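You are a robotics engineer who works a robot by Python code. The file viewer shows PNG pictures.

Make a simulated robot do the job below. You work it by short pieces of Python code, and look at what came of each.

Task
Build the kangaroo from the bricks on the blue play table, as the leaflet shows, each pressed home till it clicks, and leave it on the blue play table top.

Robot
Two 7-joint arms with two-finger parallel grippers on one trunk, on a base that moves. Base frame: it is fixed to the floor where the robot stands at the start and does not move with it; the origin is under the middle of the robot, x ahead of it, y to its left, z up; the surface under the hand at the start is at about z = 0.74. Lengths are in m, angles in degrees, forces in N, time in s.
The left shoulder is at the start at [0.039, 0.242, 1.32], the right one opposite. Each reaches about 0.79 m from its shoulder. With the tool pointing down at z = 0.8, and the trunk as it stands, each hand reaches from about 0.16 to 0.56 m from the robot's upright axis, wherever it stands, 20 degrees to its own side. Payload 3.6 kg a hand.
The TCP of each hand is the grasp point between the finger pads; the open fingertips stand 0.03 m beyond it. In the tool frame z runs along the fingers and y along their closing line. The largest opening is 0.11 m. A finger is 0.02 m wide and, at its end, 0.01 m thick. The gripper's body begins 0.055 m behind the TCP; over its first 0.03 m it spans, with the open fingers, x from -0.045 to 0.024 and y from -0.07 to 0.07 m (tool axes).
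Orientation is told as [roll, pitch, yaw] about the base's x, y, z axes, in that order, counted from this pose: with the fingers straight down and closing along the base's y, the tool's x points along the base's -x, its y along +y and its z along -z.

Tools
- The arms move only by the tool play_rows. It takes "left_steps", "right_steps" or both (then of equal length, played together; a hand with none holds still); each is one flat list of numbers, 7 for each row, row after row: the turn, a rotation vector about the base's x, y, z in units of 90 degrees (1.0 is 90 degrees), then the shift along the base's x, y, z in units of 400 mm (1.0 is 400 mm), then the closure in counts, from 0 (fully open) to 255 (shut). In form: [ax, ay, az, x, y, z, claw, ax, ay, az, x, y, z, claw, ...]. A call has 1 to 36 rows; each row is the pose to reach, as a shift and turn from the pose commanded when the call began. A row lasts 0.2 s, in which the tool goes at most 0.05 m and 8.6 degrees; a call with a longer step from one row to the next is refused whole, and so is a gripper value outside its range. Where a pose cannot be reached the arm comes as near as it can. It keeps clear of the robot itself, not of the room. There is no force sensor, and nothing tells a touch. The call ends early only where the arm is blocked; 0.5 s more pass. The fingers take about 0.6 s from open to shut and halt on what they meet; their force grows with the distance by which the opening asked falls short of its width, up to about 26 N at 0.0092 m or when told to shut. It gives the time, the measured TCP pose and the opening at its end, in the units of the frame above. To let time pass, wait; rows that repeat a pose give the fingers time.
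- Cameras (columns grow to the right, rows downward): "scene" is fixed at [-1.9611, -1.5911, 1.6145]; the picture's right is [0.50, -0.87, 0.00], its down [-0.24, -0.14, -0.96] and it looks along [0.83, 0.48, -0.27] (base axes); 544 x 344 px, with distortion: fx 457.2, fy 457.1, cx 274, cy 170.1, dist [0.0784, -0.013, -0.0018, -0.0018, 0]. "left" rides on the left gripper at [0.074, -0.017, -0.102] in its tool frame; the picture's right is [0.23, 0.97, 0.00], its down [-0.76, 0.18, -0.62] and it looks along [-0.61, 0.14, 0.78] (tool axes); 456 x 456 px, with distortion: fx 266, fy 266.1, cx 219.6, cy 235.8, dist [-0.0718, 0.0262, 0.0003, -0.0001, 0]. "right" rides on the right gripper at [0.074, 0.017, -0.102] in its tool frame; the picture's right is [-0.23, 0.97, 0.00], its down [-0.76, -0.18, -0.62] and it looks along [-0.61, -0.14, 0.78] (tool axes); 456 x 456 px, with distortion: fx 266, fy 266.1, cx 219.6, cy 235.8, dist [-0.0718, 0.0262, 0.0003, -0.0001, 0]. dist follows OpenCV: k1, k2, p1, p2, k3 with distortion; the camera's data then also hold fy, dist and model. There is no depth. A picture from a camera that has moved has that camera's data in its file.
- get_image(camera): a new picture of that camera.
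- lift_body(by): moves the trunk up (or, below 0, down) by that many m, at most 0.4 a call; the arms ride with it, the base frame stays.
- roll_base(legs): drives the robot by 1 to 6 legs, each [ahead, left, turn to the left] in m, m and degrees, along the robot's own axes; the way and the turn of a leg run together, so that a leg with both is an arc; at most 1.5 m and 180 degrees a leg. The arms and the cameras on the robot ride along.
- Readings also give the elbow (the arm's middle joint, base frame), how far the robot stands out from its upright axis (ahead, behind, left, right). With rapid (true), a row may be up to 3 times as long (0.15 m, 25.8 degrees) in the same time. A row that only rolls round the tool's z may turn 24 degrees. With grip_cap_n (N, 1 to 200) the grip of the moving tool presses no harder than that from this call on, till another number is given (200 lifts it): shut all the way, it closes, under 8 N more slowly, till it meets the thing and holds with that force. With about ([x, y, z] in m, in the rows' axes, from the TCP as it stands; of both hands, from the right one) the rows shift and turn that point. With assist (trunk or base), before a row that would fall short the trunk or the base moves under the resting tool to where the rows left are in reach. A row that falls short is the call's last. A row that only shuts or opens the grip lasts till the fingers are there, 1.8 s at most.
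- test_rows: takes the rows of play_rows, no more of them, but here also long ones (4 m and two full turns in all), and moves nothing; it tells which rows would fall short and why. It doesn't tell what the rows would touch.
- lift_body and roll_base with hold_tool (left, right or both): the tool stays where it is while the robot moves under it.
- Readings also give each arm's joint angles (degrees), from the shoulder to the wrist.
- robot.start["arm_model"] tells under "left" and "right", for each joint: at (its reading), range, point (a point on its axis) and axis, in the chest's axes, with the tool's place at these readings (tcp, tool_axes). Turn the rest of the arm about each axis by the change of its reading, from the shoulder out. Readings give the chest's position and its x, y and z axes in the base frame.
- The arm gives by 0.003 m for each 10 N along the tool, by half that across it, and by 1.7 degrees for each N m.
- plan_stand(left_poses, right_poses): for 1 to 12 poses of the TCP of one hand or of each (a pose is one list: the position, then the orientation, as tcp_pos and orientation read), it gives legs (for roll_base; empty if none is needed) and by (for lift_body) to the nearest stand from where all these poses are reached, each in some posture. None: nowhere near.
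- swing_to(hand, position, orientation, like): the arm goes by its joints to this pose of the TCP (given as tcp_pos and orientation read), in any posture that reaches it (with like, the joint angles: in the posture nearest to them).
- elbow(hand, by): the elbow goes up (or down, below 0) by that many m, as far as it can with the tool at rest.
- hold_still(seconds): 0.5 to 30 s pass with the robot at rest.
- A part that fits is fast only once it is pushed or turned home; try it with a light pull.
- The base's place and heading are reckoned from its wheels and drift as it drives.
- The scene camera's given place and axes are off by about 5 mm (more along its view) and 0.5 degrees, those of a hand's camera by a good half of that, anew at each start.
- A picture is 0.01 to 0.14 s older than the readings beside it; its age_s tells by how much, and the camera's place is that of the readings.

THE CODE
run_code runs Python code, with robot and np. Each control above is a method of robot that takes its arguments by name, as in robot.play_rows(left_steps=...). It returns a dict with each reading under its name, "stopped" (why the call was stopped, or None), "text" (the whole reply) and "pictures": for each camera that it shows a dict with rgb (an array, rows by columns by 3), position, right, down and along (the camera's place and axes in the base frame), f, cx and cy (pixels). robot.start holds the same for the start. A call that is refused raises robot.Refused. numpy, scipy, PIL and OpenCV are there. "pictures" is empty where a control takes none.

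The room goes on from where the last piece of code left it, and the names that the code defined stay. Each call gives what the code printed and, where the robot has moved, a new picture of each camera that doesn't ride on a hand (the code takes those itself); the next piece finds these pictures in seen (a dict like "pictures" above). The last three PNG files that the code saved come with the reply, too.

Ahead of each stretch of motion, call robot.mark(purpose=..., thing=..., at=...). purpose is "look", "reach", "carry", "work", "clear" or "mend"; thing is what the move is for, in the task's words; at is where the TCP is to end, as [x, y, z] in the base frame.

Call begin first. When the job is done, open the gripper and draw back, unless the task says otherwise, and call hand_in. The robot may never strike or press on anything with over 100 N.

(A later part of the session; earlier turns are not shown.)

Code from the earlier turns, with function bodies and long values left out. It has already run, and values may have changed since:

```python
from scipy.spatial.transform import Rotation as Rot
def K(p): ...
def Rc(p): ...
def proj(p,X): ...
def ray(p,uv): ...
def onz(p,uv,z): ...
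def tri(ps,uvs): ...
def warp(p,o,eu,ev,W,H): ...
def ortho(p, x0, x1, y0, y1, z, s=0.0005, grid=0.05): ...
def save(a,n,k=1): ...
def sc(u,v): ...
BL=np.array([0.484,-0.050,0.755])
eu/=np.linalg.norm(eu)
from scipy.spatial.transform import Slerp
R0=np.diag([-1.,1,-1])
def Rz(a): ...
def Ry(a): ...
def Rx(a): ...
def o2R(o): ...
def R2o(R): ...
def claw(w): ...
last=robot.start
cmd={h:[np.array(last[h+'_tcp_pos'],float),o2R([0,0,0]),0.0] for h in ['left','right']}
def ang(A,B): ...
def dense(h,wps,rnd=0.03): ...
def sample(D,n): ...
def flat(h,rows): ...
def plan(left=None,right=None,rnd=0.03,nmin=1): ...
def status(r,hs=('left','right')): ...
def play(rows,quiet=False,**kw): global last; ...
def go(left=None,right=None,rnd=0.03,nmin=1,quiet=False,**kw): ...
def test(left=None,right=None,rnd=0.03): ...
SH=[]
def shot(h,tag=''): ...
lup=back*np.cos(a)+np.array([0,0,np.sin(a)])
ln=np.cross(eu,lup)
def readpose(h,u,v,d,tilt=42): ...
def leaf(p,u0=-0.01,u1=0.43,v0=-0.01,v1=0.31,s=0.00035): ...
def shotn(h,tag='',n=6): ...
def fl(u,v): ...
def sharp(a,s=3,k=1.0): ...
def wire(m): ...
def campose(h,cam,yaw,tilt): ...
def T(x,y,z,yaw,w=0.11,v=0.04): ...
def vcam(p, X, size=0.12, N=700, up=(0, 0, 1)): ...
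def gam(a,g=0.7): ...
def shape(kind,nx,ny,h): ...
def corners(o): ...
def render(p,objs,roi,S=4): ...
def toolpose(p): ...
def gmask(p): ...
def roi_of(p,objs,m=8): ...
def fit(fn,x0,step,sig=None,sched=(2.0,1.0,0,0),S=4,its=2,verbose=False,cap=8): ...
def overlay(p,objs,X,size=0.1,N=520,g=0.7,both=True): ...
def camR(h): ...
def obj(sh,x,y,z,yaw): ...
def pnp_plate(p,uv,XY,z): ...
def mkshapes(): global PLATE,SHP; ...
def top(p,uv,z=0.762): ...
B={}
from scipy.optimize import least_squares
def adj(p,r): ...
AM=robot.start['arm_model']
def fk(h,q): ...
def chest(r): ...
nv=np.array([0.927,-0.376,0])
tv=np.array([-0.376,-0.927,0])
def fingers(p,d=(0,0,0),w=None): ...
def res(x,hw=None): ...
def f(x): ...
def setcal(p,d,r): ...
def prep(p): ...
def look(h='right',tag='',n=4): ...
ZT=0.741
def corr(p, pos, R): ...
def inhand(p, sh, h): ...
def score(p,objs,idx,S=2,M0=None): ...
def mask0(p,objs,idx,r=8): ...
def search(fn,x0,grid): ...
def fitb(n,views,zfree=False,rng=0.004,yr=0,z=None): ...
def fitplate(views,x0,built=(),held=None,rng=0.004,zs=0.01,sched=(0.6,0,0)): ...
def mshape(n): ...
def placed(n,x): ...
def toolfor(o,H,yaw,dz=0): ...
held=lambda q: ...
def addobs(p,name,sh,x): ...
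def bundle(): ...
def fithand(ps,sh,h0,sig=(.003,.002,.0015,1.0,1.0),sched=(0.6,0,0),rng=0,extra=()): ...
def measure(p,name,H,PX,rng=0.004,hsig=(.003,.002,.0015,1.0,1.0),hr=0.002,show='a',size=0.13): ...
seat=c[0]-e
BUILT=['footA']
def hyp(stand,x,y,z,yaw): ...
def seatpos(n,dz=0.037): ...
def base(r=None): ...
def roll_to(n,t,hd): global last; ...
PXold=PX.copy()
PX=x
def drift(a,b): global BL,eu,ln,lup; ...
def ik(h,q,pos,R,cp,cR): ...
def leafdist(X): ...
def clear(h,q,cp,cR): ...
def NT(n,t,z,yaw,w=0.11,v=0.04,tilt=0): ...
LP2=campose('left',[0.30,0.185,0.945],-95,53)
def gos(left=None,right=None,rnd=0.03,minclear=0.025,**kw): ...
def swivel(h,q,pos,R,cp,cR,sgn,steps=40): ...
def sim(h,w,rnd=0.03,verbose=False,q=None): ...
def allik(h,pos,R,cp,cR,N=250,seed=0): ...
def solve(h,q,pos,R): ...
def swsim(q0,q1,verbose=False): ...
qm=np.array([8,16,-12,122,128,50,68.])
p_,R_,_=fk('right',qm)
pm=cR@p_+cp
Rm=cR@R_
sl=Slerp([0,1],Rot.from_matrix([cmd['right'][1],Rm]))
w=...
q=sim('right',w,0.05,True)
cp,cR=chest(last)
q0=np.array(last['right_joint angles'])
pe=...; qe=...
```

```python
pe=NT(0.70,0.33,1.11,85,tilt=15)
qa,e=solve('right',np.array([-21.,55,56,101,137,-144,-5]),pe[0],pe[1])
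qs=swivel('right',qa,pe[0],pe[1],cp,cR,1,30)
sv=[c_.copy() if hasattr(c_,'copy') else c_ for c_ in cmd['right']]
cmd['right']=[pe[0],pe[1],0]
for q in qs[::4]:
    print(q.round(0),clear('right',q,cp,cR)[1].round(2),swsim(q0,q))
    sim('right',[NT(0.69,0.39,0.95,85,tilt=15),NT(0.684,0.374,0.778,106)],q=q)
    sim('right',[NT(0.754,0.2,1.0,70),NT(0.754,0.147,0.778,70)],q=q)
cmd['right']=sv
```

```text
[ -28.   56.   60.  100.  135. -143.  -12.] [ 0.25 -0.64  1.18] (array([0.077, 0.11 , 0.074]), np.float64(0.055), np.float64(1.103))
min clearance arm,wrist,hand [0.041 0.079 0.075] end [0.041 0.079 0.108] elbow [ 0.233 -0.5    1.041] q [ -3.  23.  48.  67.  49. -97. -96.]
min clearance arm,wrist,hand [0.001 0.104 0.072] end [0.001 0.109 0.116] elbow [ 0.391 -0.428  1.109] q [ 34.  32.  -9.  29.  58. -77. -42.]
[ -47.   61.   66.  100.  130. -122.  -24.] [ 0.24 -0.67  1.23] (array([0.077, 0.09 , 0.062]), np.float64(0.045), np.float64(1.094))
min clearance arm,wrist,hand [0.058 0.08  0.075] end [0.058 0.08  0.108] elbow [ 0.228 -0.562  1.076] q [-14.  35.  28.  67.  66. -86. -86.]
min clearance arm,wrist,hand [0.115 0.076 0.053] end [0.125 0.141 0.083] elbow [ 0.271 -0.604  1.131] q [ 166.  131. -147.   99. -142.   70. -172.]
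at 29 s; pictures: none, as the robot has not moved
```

```python
pe=NT(0.70,0.17,1.12,85,tilt=15)
qa,e=solve('right',np.array([45.,65,-50,101,120,-110,10]),pe[0],pe[1]); print(qa,e)
qs=swivel('right',qa,pe[0],pe[1],cp,cR,-1,8)[::-1]+[qa]+swivel('right',qa,pe[0],pe[1],cp,cR,1,12)
for q in qs[::4]:
    print(q.round(0),clear('right',q,cp,cR)[1].round(2),swsim(q0,q))
    cmd['right']=[pe[0],pe[1],0]
    q2=sim('right',[NT(0.72,0.33,1.02,85,tilt=15),NT(0.684,0.374,0.86,106),NT(0.684,0.374,0.778,106)],q=q)
    sim('right',[NT(0.754,0.147,1.0,70),NT(0.754,0.147,0.778,70)],q=q)
    cmd['right']=NT(0.684,0.374,0.778,106)[:3]
    sim('right',[NT(0.684,0.39,0.86,106),NT(0.42,0.39,0.86,90),NT(0.33,0.15,0.85,70),NT(0.31,0.07,0.79,69)],q=q2)
cmd['right']=sv
```

```text
[ 49.61248218  94.064611   -52.275893   101.45747351 127.96404557
 -87.15979064 -21.02467897] 1.4328551894851597e-05
[ 96.  93. -96. 101. 127. -91. -19.] [ 0.34 -0.64  1.32] (array([0.077, 0.125, 0.077]), np.float64(0.103), np.float64(1.12))
min clearance arm,wrist,hand [0.064 0.072 0.06 ] end [0.064 0.079 0.108] elbow [ 0.391 -0.578  1.238] q [  58.   72. -134.   67.  142.  -19. -104.]
min clearance arm,wrist,hand [0.033 0.103 0.071] end [0.033 0.109 0.116] elbow [ 0.426 -0.44   1.158] q [  53.   43. -101.   29.  126.  -54.  -43.]
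min clearance arm,wrist,hand [0.064 0.051 0.006] end [0.1   0.158 0.105] elbow [ 0.419 -0.366  1.138] q [  56.   28. -121.  107.   58.  -72.   86.]
[ 73.  93. -74. 101. 127. -89. -20.] [ 0.34 -0.64  1.33] (array([0.077, 0.125, 0.077]), np.float64(0.08), np.float64(1.119))
min clearance arm,wrist,hand [0.066 0.072 0.06 ] end [0.066 0.079 0.108] elbow [ 0.378 -0.591  1.233] q [  46.   75. -117.   67.  128.  -23.  -94.]
min clearance arm,wrist,hand [0.028 0.103 0.071] end [0.028 0.109 0.116] elbow [ 0.418 -0.445  1.148] q [ 47.  43. -80.  29. 110. -60. -40.]
min clearance arm,wrist,hand [0.064 0.053 0.025] end [0.099 0.158 0.105] elbow [ 0.419 -0.366  1.137] q [  56.   28. -121.  107.   58.  -73.   86.]
[ 50.  94. -52. 101. 128. -87. -21.] [ 0.34 -0.63  1.33] (array([0.077, 0.125, 0.077]), np.float64(0.054), np.float64(1.114))
min clearance arm,wrist,hand [0.067 0.072 0.06 ] end [0.067 0.079 0.108] elbow [ 0.364 -0.601  1.227] q [ 31.  76. -96.  67. 118. -28. -88.]
min clearance arm,wrist,hand [0.02  0.103 0.071] end [0.02  0.109 0.116] elbow [ 0.408 -0.446  1.135] q [ 41.  41. -57.  29.  94. -66. -39.]
min clearance arm,wrist,hand [0.064 0.053 0.025] end [0.079 0.158 0.105] elbow [ 0.392 -0.407  1.106] q [  44.   33. -105.  107.   57.  -82.   78.]
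[ 26.  97. -32. 101. 129. -83. -24.] [ 0.35 -0.63  1.35] (array([0.077, 0.113, 0.073]), np.float64(0.034), np.float64(1.107))
min clearance arm,wrist,hand [0.068 0.072 0.06 ] end [0.068 0.079 0.108] elbow [ 0.353 -0.608  1.221] q [ 19.  76. -80.  67. 113. -31. -85.]
min clearance arm,wrist,hand [0.011 0.103 0.071] end [0.011 0.109 0.116] elbow [ 0.399 -0.441  1.122] q [ 37.  38. -35.  29.  77. -71. -39.]
min clearance arm,wrist,hand [0.064 0.053 0.025] end [0.076 0.158 0.105] elbow [ 0.361 -0.433  1.083] q [ 33.  34. -92. 107.  56. -88.  72.]
[  4. 105. -19. 101. 134. -71. -32.] [ 0.35 -0.62  1.39] (array([0.077, 0.097, 0.056]), np.float64(0.042), np.float64(1.101))
min clearance arm,wrist,hand [0.069 0.072 0.06 ] end [0.069 0.079 0.108] elbow [ 0.347 -0.611  1.218] q [ 13.  75. -71.  67. 110. -33. -83.]
min clearance arm,wrist,hand [ 0.028 -0.022  0.012] end [0.176 0.173 0.151] elbow [ 0.472 -0.385  1.387] q [-66. 147.  -1. 144. 131. -39.  70.]
min clearance arm,wrist,hand [0.064 0.053 0.025] end [0.08  0.158 0.105] elbow [ 0.345 -0.443  1.073] q [ 28.  34. -85. 107.  55. -91.  69.]
[ -8. 119. -20. 101. 147. -55. -47.] [ 0.36 -0.58  1.46] (array([0.077, 0.076, 0.035]), np.float64(0.059), np.float64(1.089))
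min clearance arm,wrist,hand [0.069 0.072 0.06 ] end [0.069 0.079 0.108] elbow [ 0.337 -0.616  1.211] q [  4.  74. -57.  67. 106. -37. -82.]
min clearance arm,wrist,hand [ 0.042 -0.01   0.001] end [0.106 0.169 0.161] elbow [ 0.335 -0.554  1.126] q [   9.   50.    8.  104.    5. -125.   24.]
min clearance arm,wrist,hand [0.064 0.053 0.025] end [0.091 0.158 0.105] elbow [ 0.32  -0.454  1.059] q [ 21.  33. -76. 107.  54. -95.  64.]
at 29 s; pictures: none, as the robot has not moved
```

```python
qe,e=solve('right',np.array([62.,93,-63,101,127,-88,-20]),pe[0],pe[1]); print(qe.round(0),e,swsim(q0,qe))
last=robot.swing_to(hand='right',position=[float(v) for v in pe[0]],orientation=[float(v) for v in R2o(pe[1])],like=[float(v) for v in qe])
cmd['right'][0]=pe[0].copy(); cmd['right'][1]=pe[1]; print(last['text']); status(last)
p=look(tag='far survey'); far1=p
save(p['rgb'][::-1,::-1],'a',2); save(ortho(p,0.35,0.9,-0.7,0.05,0.76,0.0006),'b')
```

```text
[ 62.  94. -63. 101. 128. -88. -20.] 1.3039977763541282e-07 (array([0.077, 0.125, 0.077]), np.float64(0.068), np.float64(1.116))
clock: 32.8
left_tcp_pos: [0.2918, 0.0609, 0.9454]
left_orientation: [16.5, -51.2, -115.8]
left_width: 0.1099
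left_joint angles: [83.9, 22.7, -128.4, 76.2, -35.4, 62.6, 30.4]
left_elbow: [0.0991, 0.2704, 1.2554]
right_tcp_pos: [0.5846, -0.4207, 1.1203]
right_orientation: [0.1, -15.3, 85.1]
right_width: 0.0902
right_joint angles: [62.0, 93.7, -63.7, 101.4, 128.1, -88.5, -20.6]
right_elbow: [0.3455, -0.6361, 1.3274]
trunk travel left (down, up): [-0.434, 0.329]
robot x, y, heading: [0.0022, -0.1971, 32.4]
stands out: [0.528, 0.307, 0.42, 0.624]
chest position: [0.0199, -0.1838, 1.3217]
chest axes: [[0.843, 0.5351, -0.0545], [-0.5359, 0.8443, 0.0001], [0.0461, 0.0291, 0.9985]]
left tcp [0.2918 0.0609 0.9454] ori [16.5, -51.2, -115.8] w 0.1099 err mm [3.  2.6 1.1] rot [-0.1  0.1  0.1] q [83.9, 22.7, -128.4, 76.2, -35.4, 62.6, 30.4]
right tcp [ 0.5846 -0.4207  1.1203] ori [0.1, -15.3, 85.1] w 0.0902 err mm [-0.4  0.1  0.3] rot [0.3 0.1 0.1] q [62.0, 93.7, -63.7, 101.4, 128.1, -88.5, -20.6]
at 33 s; pictures: scene, a.png, b.png
```

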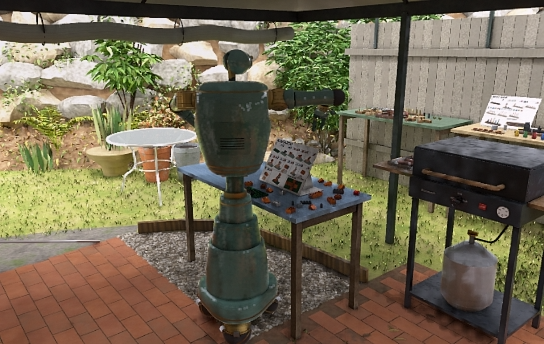

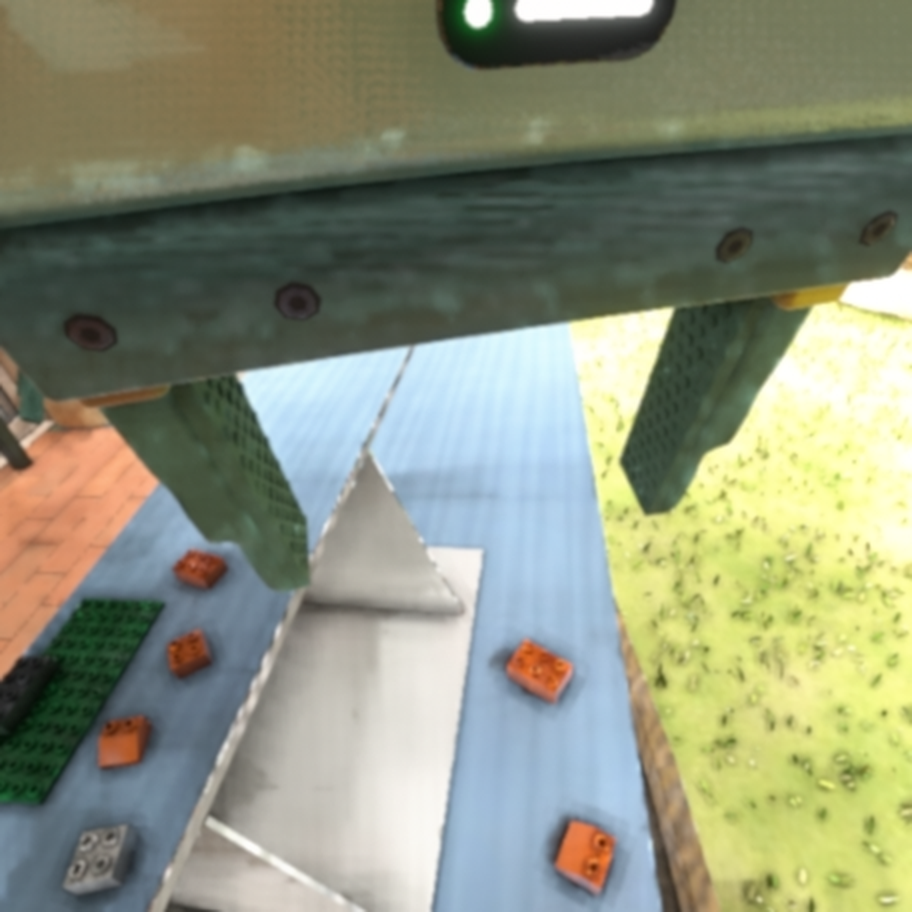

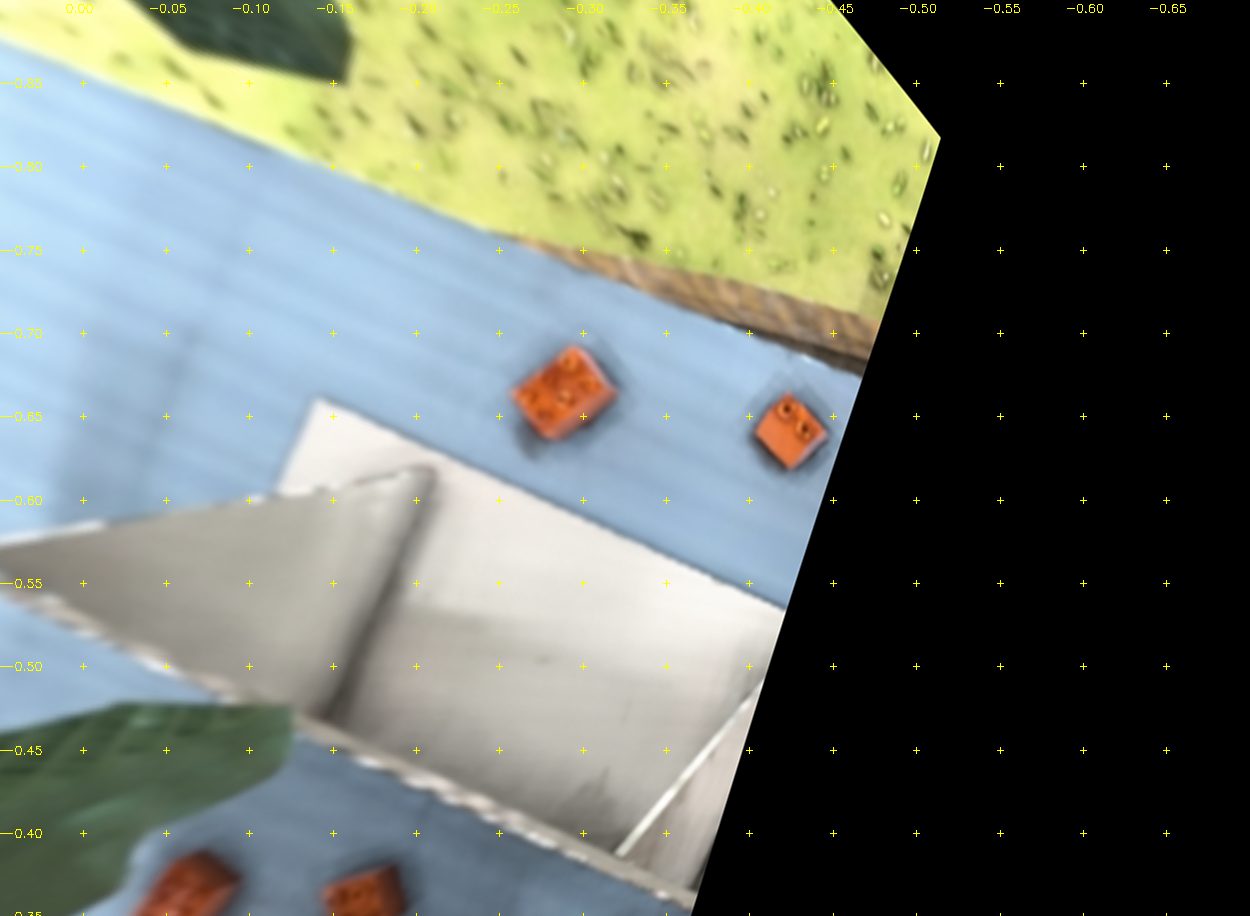

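```python
B['o23far']=['23',0.665,-0.288,ZT,128]; B['s22far']=['s22',0.641,-0.424,ZT,140]
for n in('o23far','s22far'):
    x,s,rr=fitb(n,[far1],rng=0.006,yr=10); B[n][1:]=list(x); print(n,x,rr)
w=[NT(0.72,0.34,1.03,92,0.08,tilt=8),T(0.487,-0.603,0.88,106,0.07)]
sim('right',w,0.05)
gos(right=w,rnd=0.05)
p=look(tag='hover dark2')
save(p['rgb'][::-1,::-1],'a',2); save(ortho(p,0.3,0.7,-0.75,-0.35,0.763,0.0004),'b')
```

```text
o23far [  0.66557923  -0.28428177   0.741      125.95236329] [0.65]
s22far [  0.64305173  -0.42211609   0.741      132.83627731] [0.63]
min clearance arm,wrist,hand [0.087 0.069 0.066] end [0.087 0.069 0.07 ] elbow [ 0.333 -0.642  1.312] q [  49.   94. -104.   90.  105.  -37.  -72.]
right tcp [ 0.4869 -0.6037  0.878 ] ori [0.1, -0.1, 105.8] w 0.0701 err mm [-0.1 -0.7 -2. ] rot [ 0.1  0.1 -0.2] q [45.3, 94.1, -100.5, 90.1, 105.3, -37.1, -71.6]
at 36 s; pictures: scene, a.png, b.png
```

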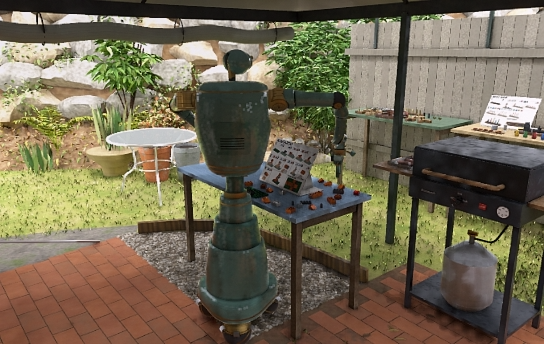

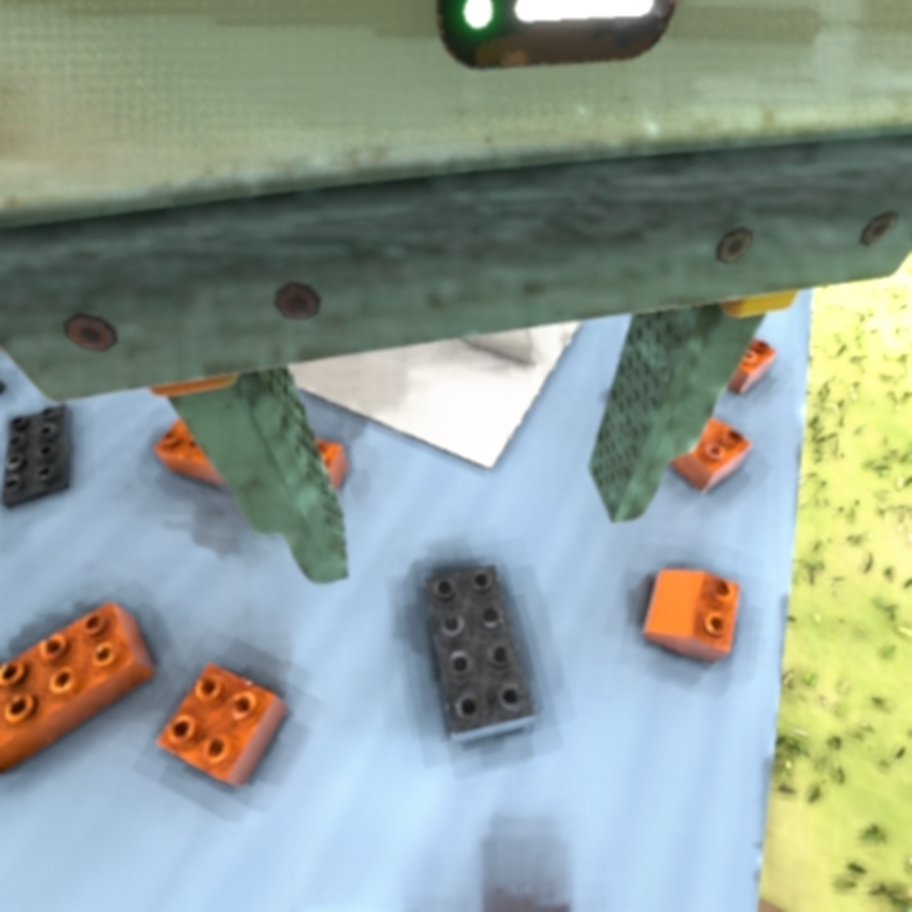

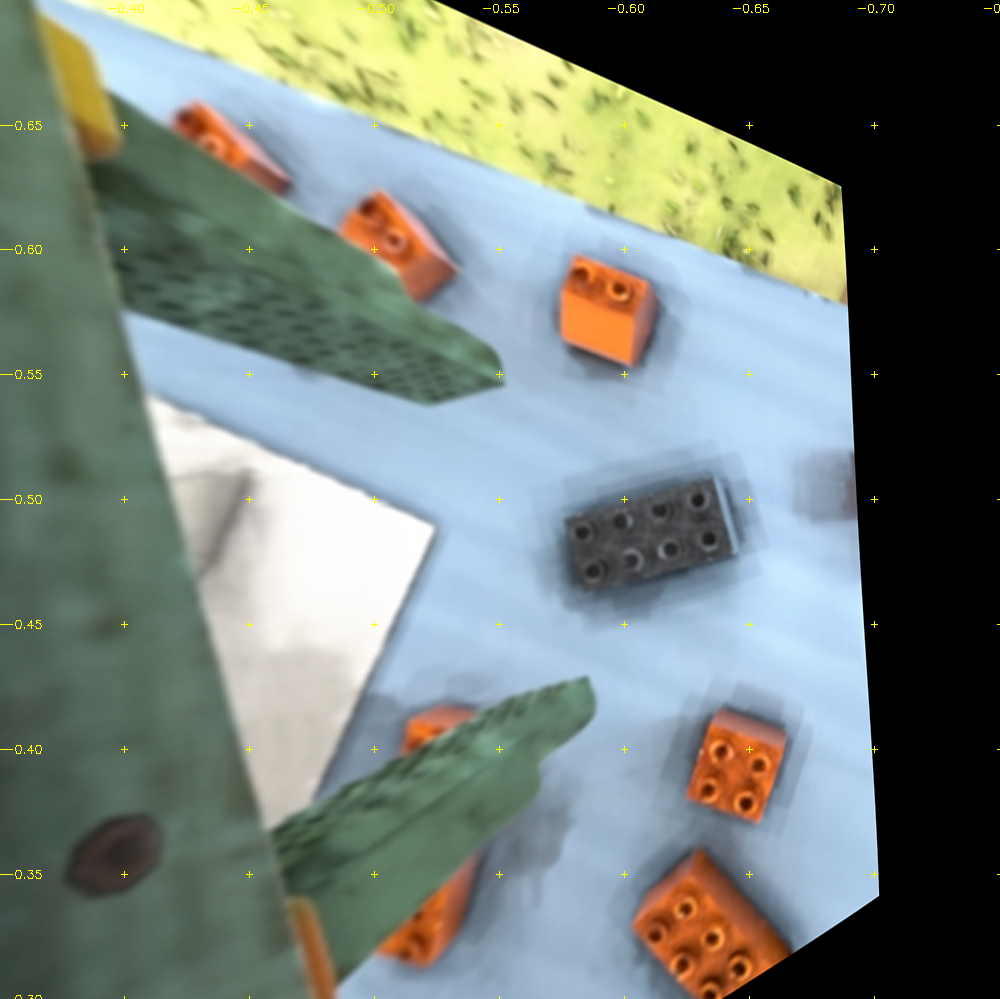

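```python
B['dark2']=['24',0.486,-0.609,ZT,106]; B['s22c']=['s22',0.577,-0.591,ZT,160]; B['o22r']=['22',0.391,-0.644,ZT,-18]; B['o24']=['24',0.320,-0.636,ZT,48]
for n in('s22c','o22r','o24'):
    x,s,rr=fitb(n,[p],rng=0.006,yr=10); B[n][1:]=list(x); print(n,x.round(4),rr)
def fl3(v): return [float(round(a,4)) for a in v]
def grasp(n,p,turn=0,off=0.0,tip=0.0075,wide=0.032,open_=0.018,thing='brick',rng=0.006,yr=5,dry=False):
    """turn: tool yaw minus brick yaw; off: brick centre along tool x"""
    x,s,rr=fitb(n,[p],rng=rng,yr=yr); B[n][1:]=list(x); xz=fitb(n,[p],True,rng=0)[0]; print(n,x.round(4),rr,'free z %.4f'%xz[2])
    o=obj(SHP[B[n][0]],*x); save(overlay(p,[o],x[:3]+[0,0,.01],0.12,450),'a')
    if rr[0]>0.8 or abs(xz[2]-ZT)>0.005: raise RuntimeError('doubtful fit')
    R=Rz(x[3]+turn)@R0; pos=np.array([x[0],x[1],ZT+0.03+tip])-R[:,0]*off+(p['cmd'][0]-p['pt'])*[1,1,0]+[0,0,-0.001]
    if ang(R,cmd['right'][1])>25: raise RuntimeError('big turn')
    if dry: return pos,R
    robot.mark(purpose='reach',thing=thing,at=fl3(pos))
    c=cmd['right']; w=[[pos+[0,0,min(0.03,(c[0][2]-pos[2])*0.7)],R,claw(wide+open_),0.035],[pos,R,claw(wide+open_),0.02]]
    gos(right=w,rnd=0.012,quiet=True)
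    play({'right':[[pos,R,255]]})
    g=look(tag='grip '+n); H=np.array([off,0.0003,g['pt'][2]-ZT,0,-turn])
    H,s,rr=fithand([g],SHP[B[n][0]],H,sig=(.003,.002,.001,0.5,1.5),rng=0.004); print('in hand',H.round(4),rr)
    o=inhand(g,SHP[B[n][0]],H); save(overlay(g,[o],o[2]+[0,0,.01],0.1,450),'b')
    return H
def hoverpose(name,H,yaw,dz=0.011):
    tg=placed(name,PX); R=Rz(yaw)@R0; return tg[2]+[0,0,dz-0.001]-R@H[:3],R
H=grasp('dark2',p,thing='second dark 2x4 brick')
pos,R=hoverpose('footB',H,PX[3]+180)
c=cmd['right']
w=[[c[0]+[0,0,0.06],c[1],255],NT(0.62,0.41,0.85,102,0),NT(0.41,0.41,0.85,92,0),NT(0.36,0.2,0.85,75,0),[pos+[0,0,0.045],R,255],[pos,R,255,0.02]]
sim('right',w,0.04); test(right=w,rnd=0.04)
```

```text
s22c [  0.5796  -0.5878   0.741  159.3145] [0.6]
o22r [  0.3896  -0.6434   0.741  -18.8774] [0.55]
o24 [ 0.3144 -0.6345  0.741  41.8826] [0.54]
dark2 [  0.4859  -0.6081   0.741  105.552 ] [0.61] free z 0.7400
right tcp [ 0.4862 -0.6094  0.7784] ori [0.1, 0.2, 105.4] w 0.0305 err mm [-0.6 -0.3  0.9] rot [-0.2  0.  -0.2] q [38.0, 76.1, -106.6, 68.2, 122.0, -24.3, -90.2]
in hand [-1.3000e-03  2.0000e-04  3.8100e-02 -1.1867e+00  4.3380e-01] [0.58]
min clearance arm,wrist,hand [0.073 0.07  0.042] end [0.095 0.158 0.104] elbow [ 0.418 -0.377  1.134] q [  55.   30. -119.  108.   58.  -75.   85.]
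21 rows: every row is in reach
at 38 s; pictures: scene, a.png, b.png
```

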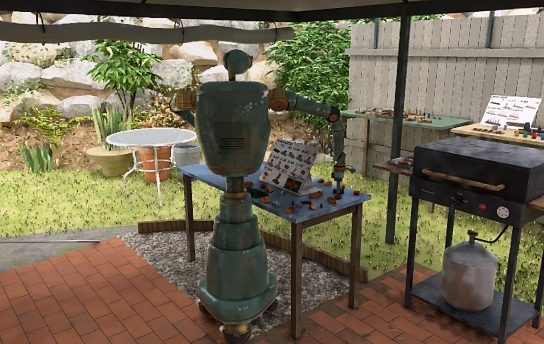

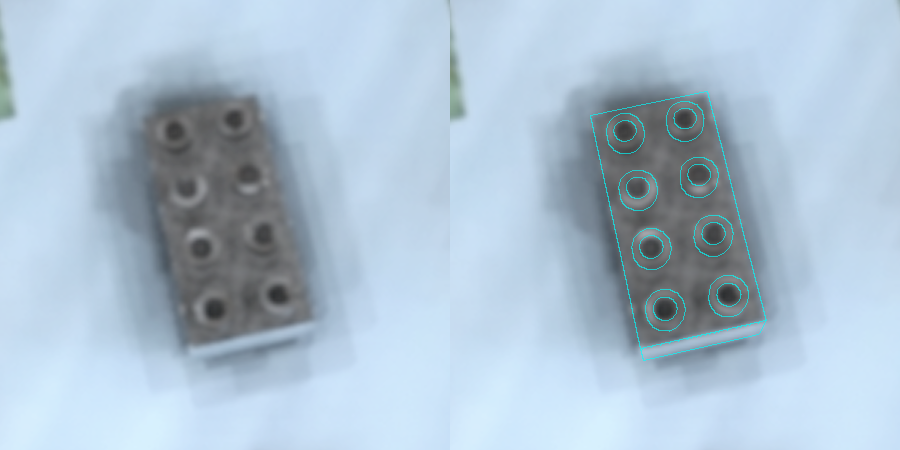

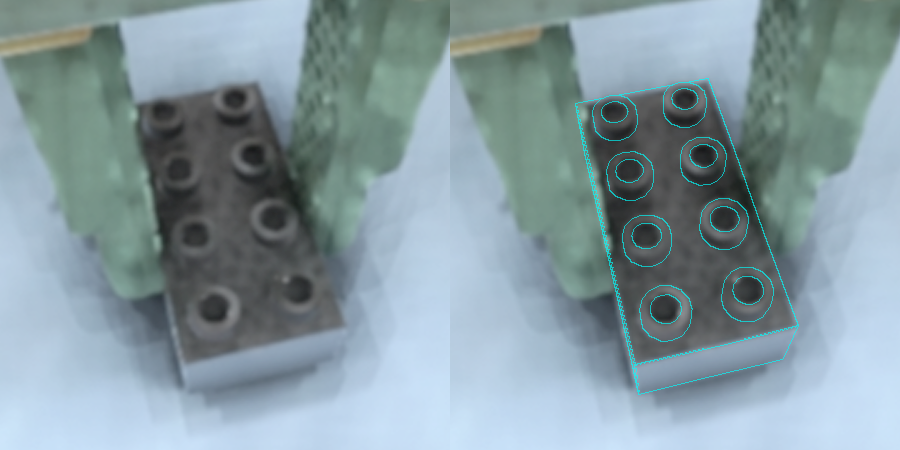

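```python
robot.mark(purpose='carry',thing='second dark 2x4 brick',at=fl3(pos-[0,0,0.011]))
gos(right=w,rnd=0.04)
p=look(tag='hover footB')
PX,H,e,dy=measure(p,'footB',H,PX,rng=0.006,size=0.16)
```

```text
right tcp [ 0.2625 -0.1833  0.7949] ori [0.0, -0.1, 68.9] w 0.0305 err mm [0.8 1.2 0.2] rot [ 0.1 -0.   0.3] q [42.6, 34.1, -103.3, 108.5, 57.4, -83.4, 77.9]
plate [   0.2386   -0.1556    0.7404 -111.3414] [0.61] hand [-2.000e-04  4.000e-04  3.720e-02 -4.579e-01  6.500e-03] [0.55] 
  brick - seat (plate X,Y,Z) mm [ 0.88 -1.05 11.16] yaw 0.40 lean [0.74 0.09] pt-cmd [-0.1  1.4  0.4]
at 43 s; pictures: scene, a.png
```

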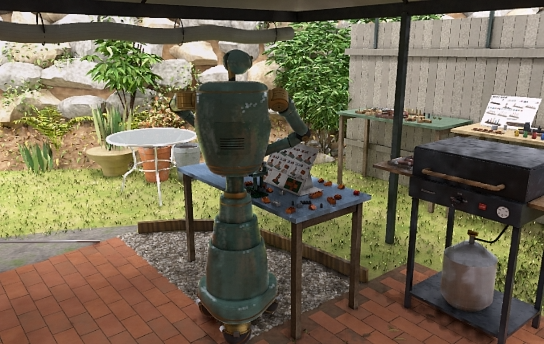

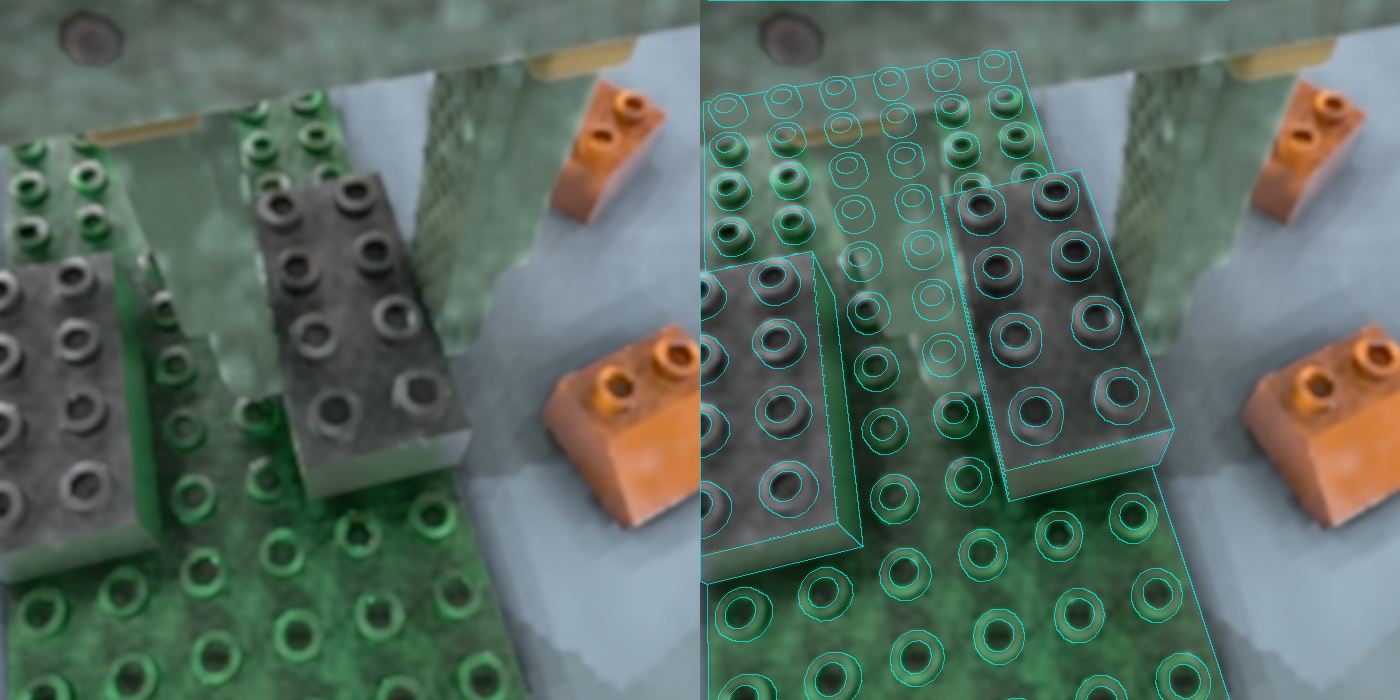

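```python
HS=(.002,.001,.001,0.1,0.5)
def remeasure(name,H,tag='',rng=0.002,dz=0,show='a',size=0.13,hr=0.001):
    global PX,p
    p=look(tag=tag+' '+name); H=np.array(H); H[3]=np.sign(np.cos(np.radians(H[4])))*-0.35 if abs(np.cos(np.radians(H[4])))>0.7 else 0
    x,h,e,dy=measure(p,name,H,PX+[0,0,dz,0],rng=rng,hsig=HS,hr=hr,show=show,size=size)
    if not dz: PX=x
    return h,e,dy
def setdown(name,e,dy,thing,stop=0.001):
    global seat,Rs
    c=cmd['right']; Rs=Rz(-dy)@c[1]; seat=c[0]-e+[0,0,0.0004]
    robot.mark(purpose='work',thing=thing,at=fl3(seat))
    w=[[seat+[0,0,stop],Rs,255,0.005]]
    if e[2]>0.0075: w=[[seat+[0,0,0.006],Rs,255,0.01]]+w
    go(right=w,rnd=0.001)
def press(F): go(right=[[seat-[0,0,F*0.0003],Rs,255,0.004]])
def pull(dz=0.003): go(right=[[seat+[0,0,dz],Rs,255,0.008]])
H[3]=-0.35; PX,H,e,dy=measure(p,'footB',H,PX,rng=0,hsig=HS,show=None)
setdown('footB',e,dy,'second dark 2x4 brick')
H,e,dy=remeasure('footB',H,'set')
if np.abs(e[:2]).max()<0.0008:
    press(33); H,e,dy=remeasure('footB',H,'press',show='b')
```

```text
plate [   0.2386   -0.1556    0.7404 -111.3443] [0.61] hand [-2.000e-04  4.000e-04  3.730e-02 -4.031e-01  4.630e-02] [0.55] 
  brick - seat (plate X,Y,Z) mm [ 0.88 -1.06 11.12] yaw 0.44 lean [0.69 0.09] pt-cmd [-0.1  1.4  0.4]
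right tcp [ 0.2635 -0.1828  0.7862] ori [0.1, -0.1, 68.4] w 0.0305 err mm [0.5 1.2 1.2] rot [0.1 0.1 0.2] q [42.0, 33.6, -103.2, 106.6, 56.7, -81.9, 77.2]
plate [   0.2384   -0.1548    0.7405 -111.4571] [0.57] hand [-3.000e-04  4.000e-04  3.740e-02 -4.537e-01  4.060e-02] [0.56] 
  brick - seat (plate X,Y,Z) mm [-0.29  0.03  3.06] yaw 0.04 lean [0.69 0.17] pt-cmd [-0.2  2.3  2.4]
right tcp [ 0.264  -0.183   0.7837] ori [-0.1, -0.3, 68.5] w 0.0307 err mm [1.  1.  9.6] rot [ 0.2 -0.2  0.3] q [41.7, 33.3, -103.1, 105.6, 56.1, -81.2, 76.6]
plate [   0.2388   -0.1563    0.7407 -111.4739] [0.58] hand [-0.0002  0.0004  0.037  -0.187   0.1193] [0.56] 
  brick - seat (plate X,Y,Z) mm [-0.24  0.04 -0.06] yaw 0.21 lean [0.48 0.  ] pt-cmd [ 0.1  0.9 10. ]
at 44 s; pictures: scene, a.png, b.png
```

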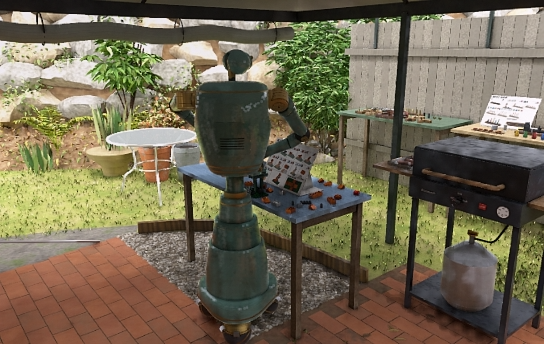

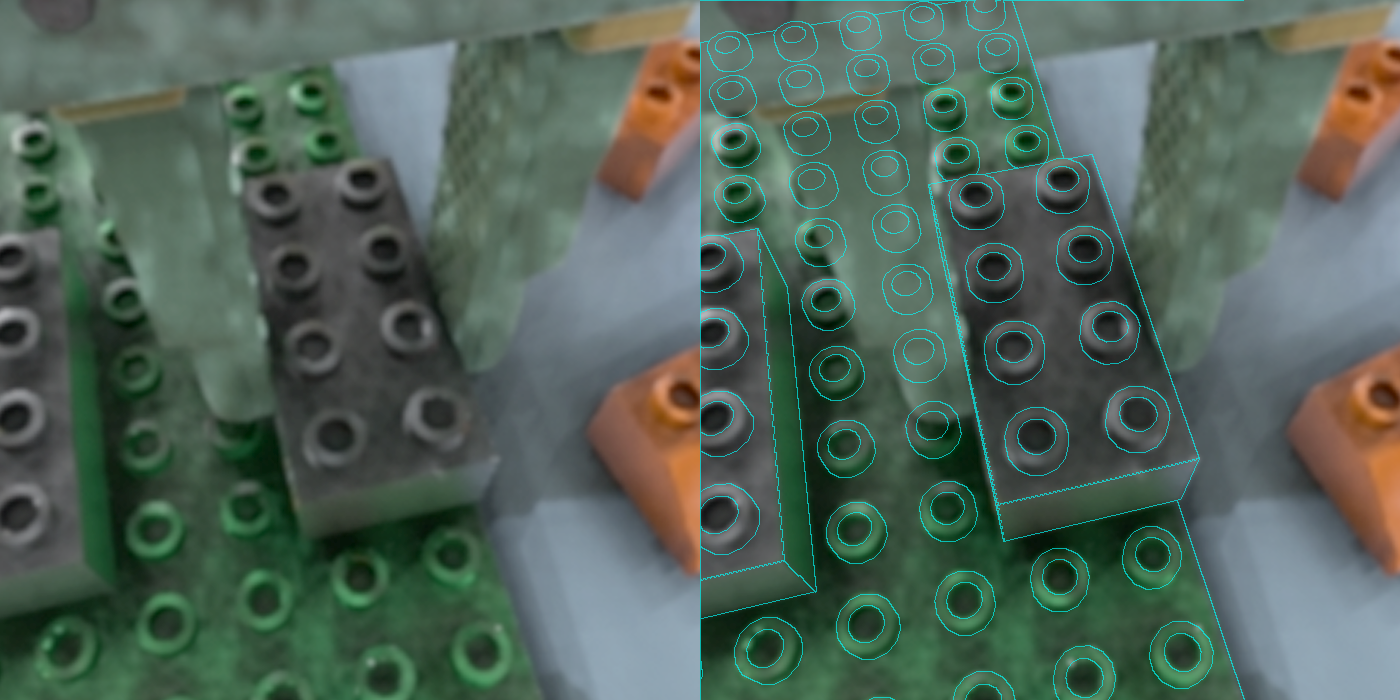

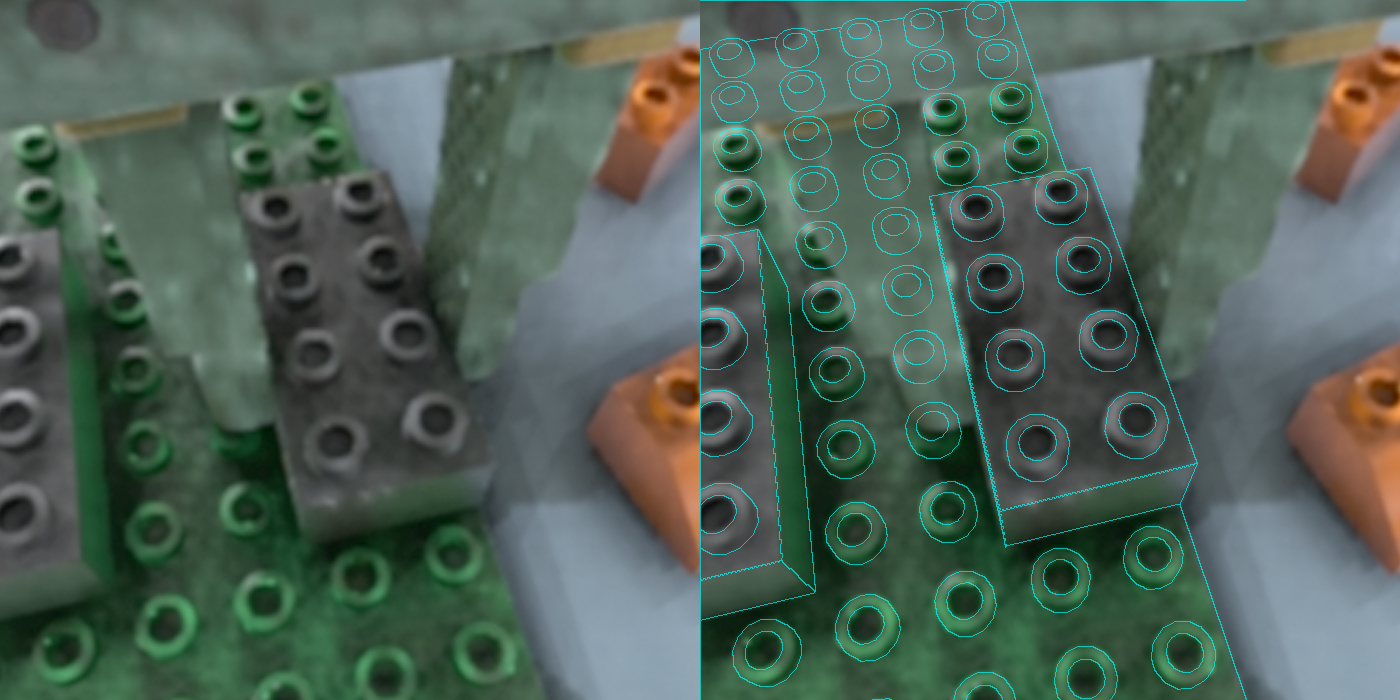

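```python
def release(name,thing,wide=0.032,op=0.018,up=None):
    go(right=[[seat-[0,0,0.0007],Rs,255,0.008]],quiet=True)
    robot.mark(purpose='clear',thing=thing,at=fl3(seat+[0,0,0.04]))
    c=cmd['right']; play({'right':[[c[0],c[1],claw(wide+op)]]},quiet=True)
    BUILT.append(name)
def pulltest(name,H,dz=0.003):
    z0=PX[2]; pull(dz); h,e,dy=remeasure(name,H,'pull',dz=dz,show='c'); return h,e
H,e=pulltest('footB',H)
if e[2]<0.0009: release('footB','second dark 2x4 brick')
# leaflet top edge: plane through the view from above, intersected with rays of the reading views
d=ray(far1,[fl(412,345),fl(158,905)]); nrm=np.cross(d[0],d[1])
M=Rz(PX[3]-PXold[3])
for q,uvs in((SH[3],[(20,490),(712,492)]),):
    print(q['tag'],q['h'])
    for uv in uvs:
        r_=M@ray(q,fl(*uv))[0]; o=M@(q['position']-[PXold[0],PXold[1],0])+[PX[0],PX[1],0]
        X=o+r_*((far1['position']-o)@nrm)/(r_@nrm); print(X.round(3),(X@np.c_[nv,tv]).round(3),((X-BL)@np.array([eu,lup,ln]).T).round(3))
```

```text
right tcp [ 0.2642 -0.1844  0.7867] ori [0.0, -0.1, 68.4] w 0.0306 err mm [ 1.2 -0.4 -0.3] rot [ 0.1 -0.   0.2] q [41.8, 33.7, -103.0, 106.7, 56.6, -82.2, 77.2]
plate [   0.2386   -0.1565    0.7444 -111.5817] [0.58] hand [-1.000e-04  4.000e-04  3.700e-02 -1.476e-01  9.340e-02] [0.58] 
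  brick - seat (plate X,Y,Z) mm [-0.22  0.01 -0.1 ] yaw 0.22 lean [ 0.26 -0.04] pt-cmd [-0.1  0.8  0.7]
leaf top right
[ 0.569 -0.233  1.004] [0.615 0.002] [ 0.129  0.292 -0.012]
[ 0.452 -0.493  1.006] [0.604 0.287] [ 0.414  0.293 -0.011]
at 46 s; pictures: scene, c.png
```

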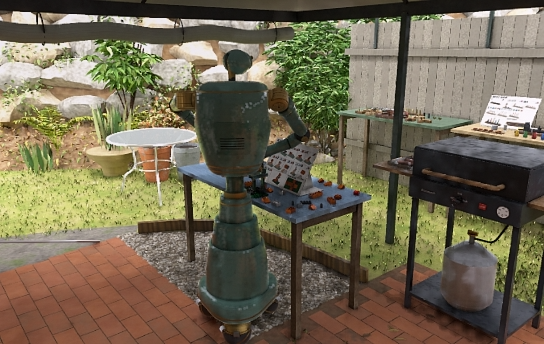

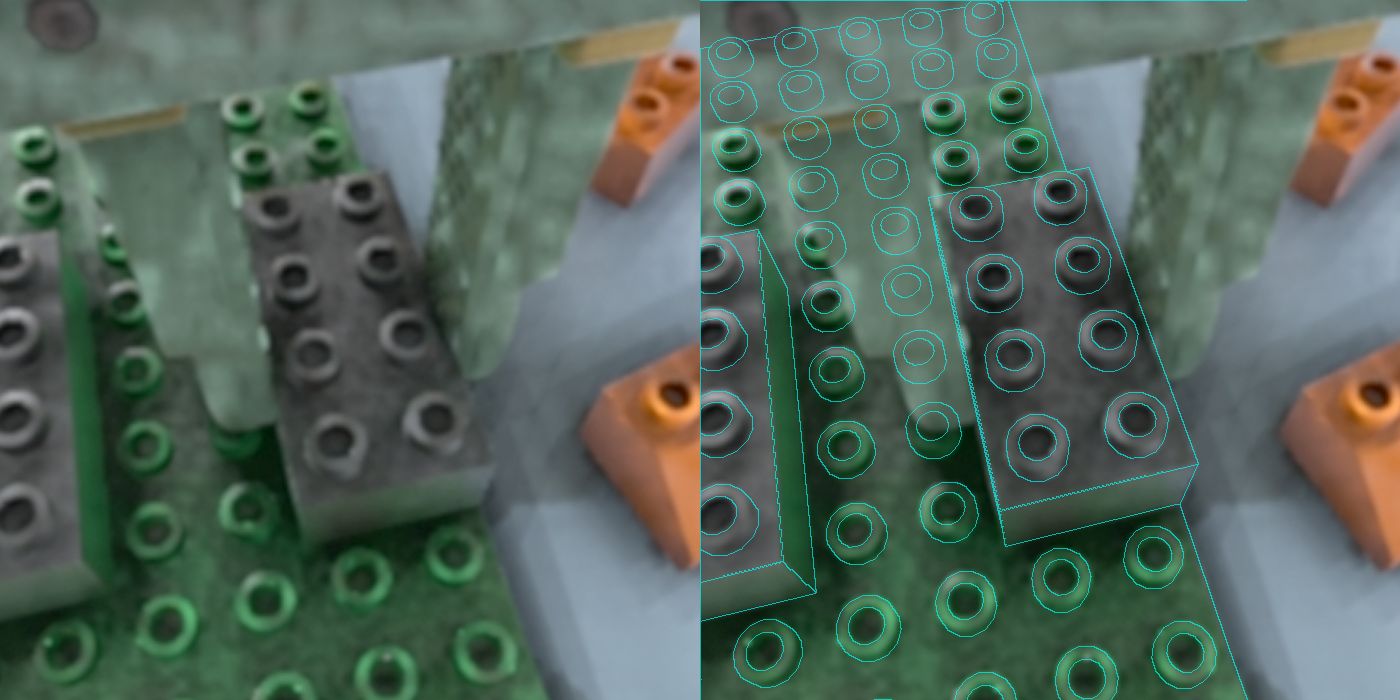

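```python
def leafdist(X):
    d=X-BL; u=np.clip(d@eu,0,0.42); v=np.clip(d@lup,0,0.295); w_=np.clip(d@ln,-0.015,-0.003)
    return np.linalg.norm(d-u[:,None]*eu-v[:,None]*lup-w_[:,None]*ln,axis=1)
b0=base(); cp0,cR0=chest(last)
def chest_at(n,t,hd,dz=0):
    o=n*nv+t*tv; M=Rz(hd-b0[2]); return M@(cp0-[b0[0],b0[1],0])+o+[0,0,dz],M@cR0
def best(stand,pos,yaw):
    global cp,cR
    cp,cR=chest_at(*stand); R=Rz(yaw)@R0
    q,e=solve('right',np.array([60.,45,-120,45,140,-50,-60]),np.array(pos),R)
    if e>1e-3: return 'out of reach %.3f'%e
    c,el=clear('right',q,cp,cR); return q.round(0),c.round(3),el.round(2)
def hyp(stand,x,y,z,yaw):
    n,t,hd,dz=stand; o=n*nv+t*tv; p=Rz(b0[2]-hd)@(np.array([x,y,z])-o)+[b0[0],b0[1],-dz]
    yw=yaw-hd+b0[2]; c=cmd['right']
    w=[[c[0]+[0,0,0.06],c[1],0],T(0.29,-0.15,0.86,(69+yw)/2),T(p[0],p[1],p[2]+0.05,yw),T(*p,yw)]
    rows=plan(right=w)['right']; idx=np.unique(np.linspace(0,len(rows)-1,min(len(rows),30)).round().astype(int))
    r=robot.test_rows(right_steps=flat('right',[rows[i] for i in idx]))
    return len(idx),r['text'][:130].replace('right hand would fall short','').replace('(1 is at the shoulder)','')
for st in [(0.076,0.182,32.4,0),(0.076,0.182,32.4,-0.06),(0.078,0.14,45,0),(0.078,0.12,42,-0.02),(0.078,0.16,55,0)]:
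    print(st)
    print('   o23far',best(st,[0.6656,-0.2843,0.778],126)); print('   s22far',best(st,[0.643,-0.422,0.778],133));print('   s22c',best(st,[0.58,-0.588,0.778],159))
    if st[2]>33:
        for nm,ps in dict(tail23=(*seatpos('tail23'),69),tip=(*seatpos('tailtip'),69),legA=(*seatpos('legA'),69),hip2=(*seatpos('hip'),159),thA2=(*seatpos('thighA'),159)).items(): print('   ',nm,*hyp(st,*ps))
cp,cR=cp0,cR0
```

```text
(0.076, 0.182, 32.4, 0)
   o23far out of reach 0.013
   s22far (array([  56.,   43., -113.,   30.,  136.,  -51., -109.]), array([0.034, 0.101, 0.114]), array([ 0.43, -0.44,  1.16]))
   s22c (array([  42.,   62., -101.,   41.,  139.,  -44., -154.]), array([0.059, 0.114, 0.142]), array([ 0.39, -0.55,  1.19]))
(0.076, 0.182, 32.4, -0.06)
   o23far (array([  71.,   35., -120.,   38.,  131.,  -58.,  -79.]), array([0.013, 0.067, 0.077]), array([ 0.46, -0.38,  1.14]))
   s22far (array([  70.,   55., -118.,   54.,  124.,  -51.,  -94.]), array([0.047, 0.101, 0.114]), array([ 0.44, -0.49,  1.17]))
   s22c (array([  56.,   75., -111.,   60.,  128.,  -44., -141.]), array([0.07 , 0.114, 0.142]), array([ 0.39, -0.58,  1.19]))
(0.078, 0.14, 45, 0)
   o23far (array([  59.,   54., -119.,   50.,  129.,  -41.,  -84.]), array([0.033, 0.067, 0.077]), array([ 0.5 , -0.35,  1.2 ]))
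   s22far (array([  46.,   67., -110.,   52.,  137.,  -36., -112.]), array([0.059, 0.101, 0.114]), array([ 0.48, -0.43,  1.21]))
   s22c (array([  -2.,   71.,  -65.,   42.,  155.,  -39., -172.]), array([0.056, 0.114, 0.142]), array([ 0.42, -0.5 ,  1.19]))
    tail23 8 every row is in reach
    tip 7 every row is in reach
    legA 9 every row is in reach
    hip2 16 every row is in reach
    thA2 16 : row 14 (row 14: the arm would meet the robot's body; short by 0.017 m and 5.0 degrees; another postur
(0.078, 0.12, 42, -0.02)
   o23far (array([  65.,   56., -121.,   56.,  123.,  -42.,  -80.]), array([0.035, 0.067, 0.077]), array([ 0.5 , -0.36,  1.19]))
   s22far (array([  52.,   70., -114.,   57.,  131.,  -37., -109.]), array([0.059, 0.101, 0.114]), array([ 0.48, -0.44,  1.2 ]))
   s22c (array([   4.,   76.,  -72.,   47.,  156.,  -38., -172.]), array([0.058, 0.114, 0.142]), array([ 0.42, -0.5 ,  1.2 ]))
    tail23 8 every row is in reach
    tip 7 every row is in reach
    legA 9 every row is in reach
    hip2 16 every row is in reach
    thA2 16 : row 13, 14, 15, 16 (row 13: the arm would meet the robot's body; short by 0.013 m and 3.0 degrees; th
(0.078, 0.16, 55, 0)
   o23far (array([  54.,   65., -118.,   56.,  131.,  -34.,  -86.]), array([0.038, 0.067, 0.077]), array([ 0.52, -0.34,  1.21]))
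   s22far (array([  31.,   74., -104.,   55.,  151.,  -29., -123.]), array([0.064, 0.101, 0.114]), array([ 0.5 , -0.41,  1.22]))
   s22c (array([ -35.,   65.,  -25.,   41.,  149.,  -41., -172.]), array([0.054, 0.114, 0.142]), array([ 0.42, -0.5 ,  1.19]))
    tail23 9 every row is in reach
    tip 8 every row is in reach
    legA 9 every row is in reach
    hip2 14 every row is in reach
    thA2 14 every row is in reach
at 46 s; pictures: scene
```

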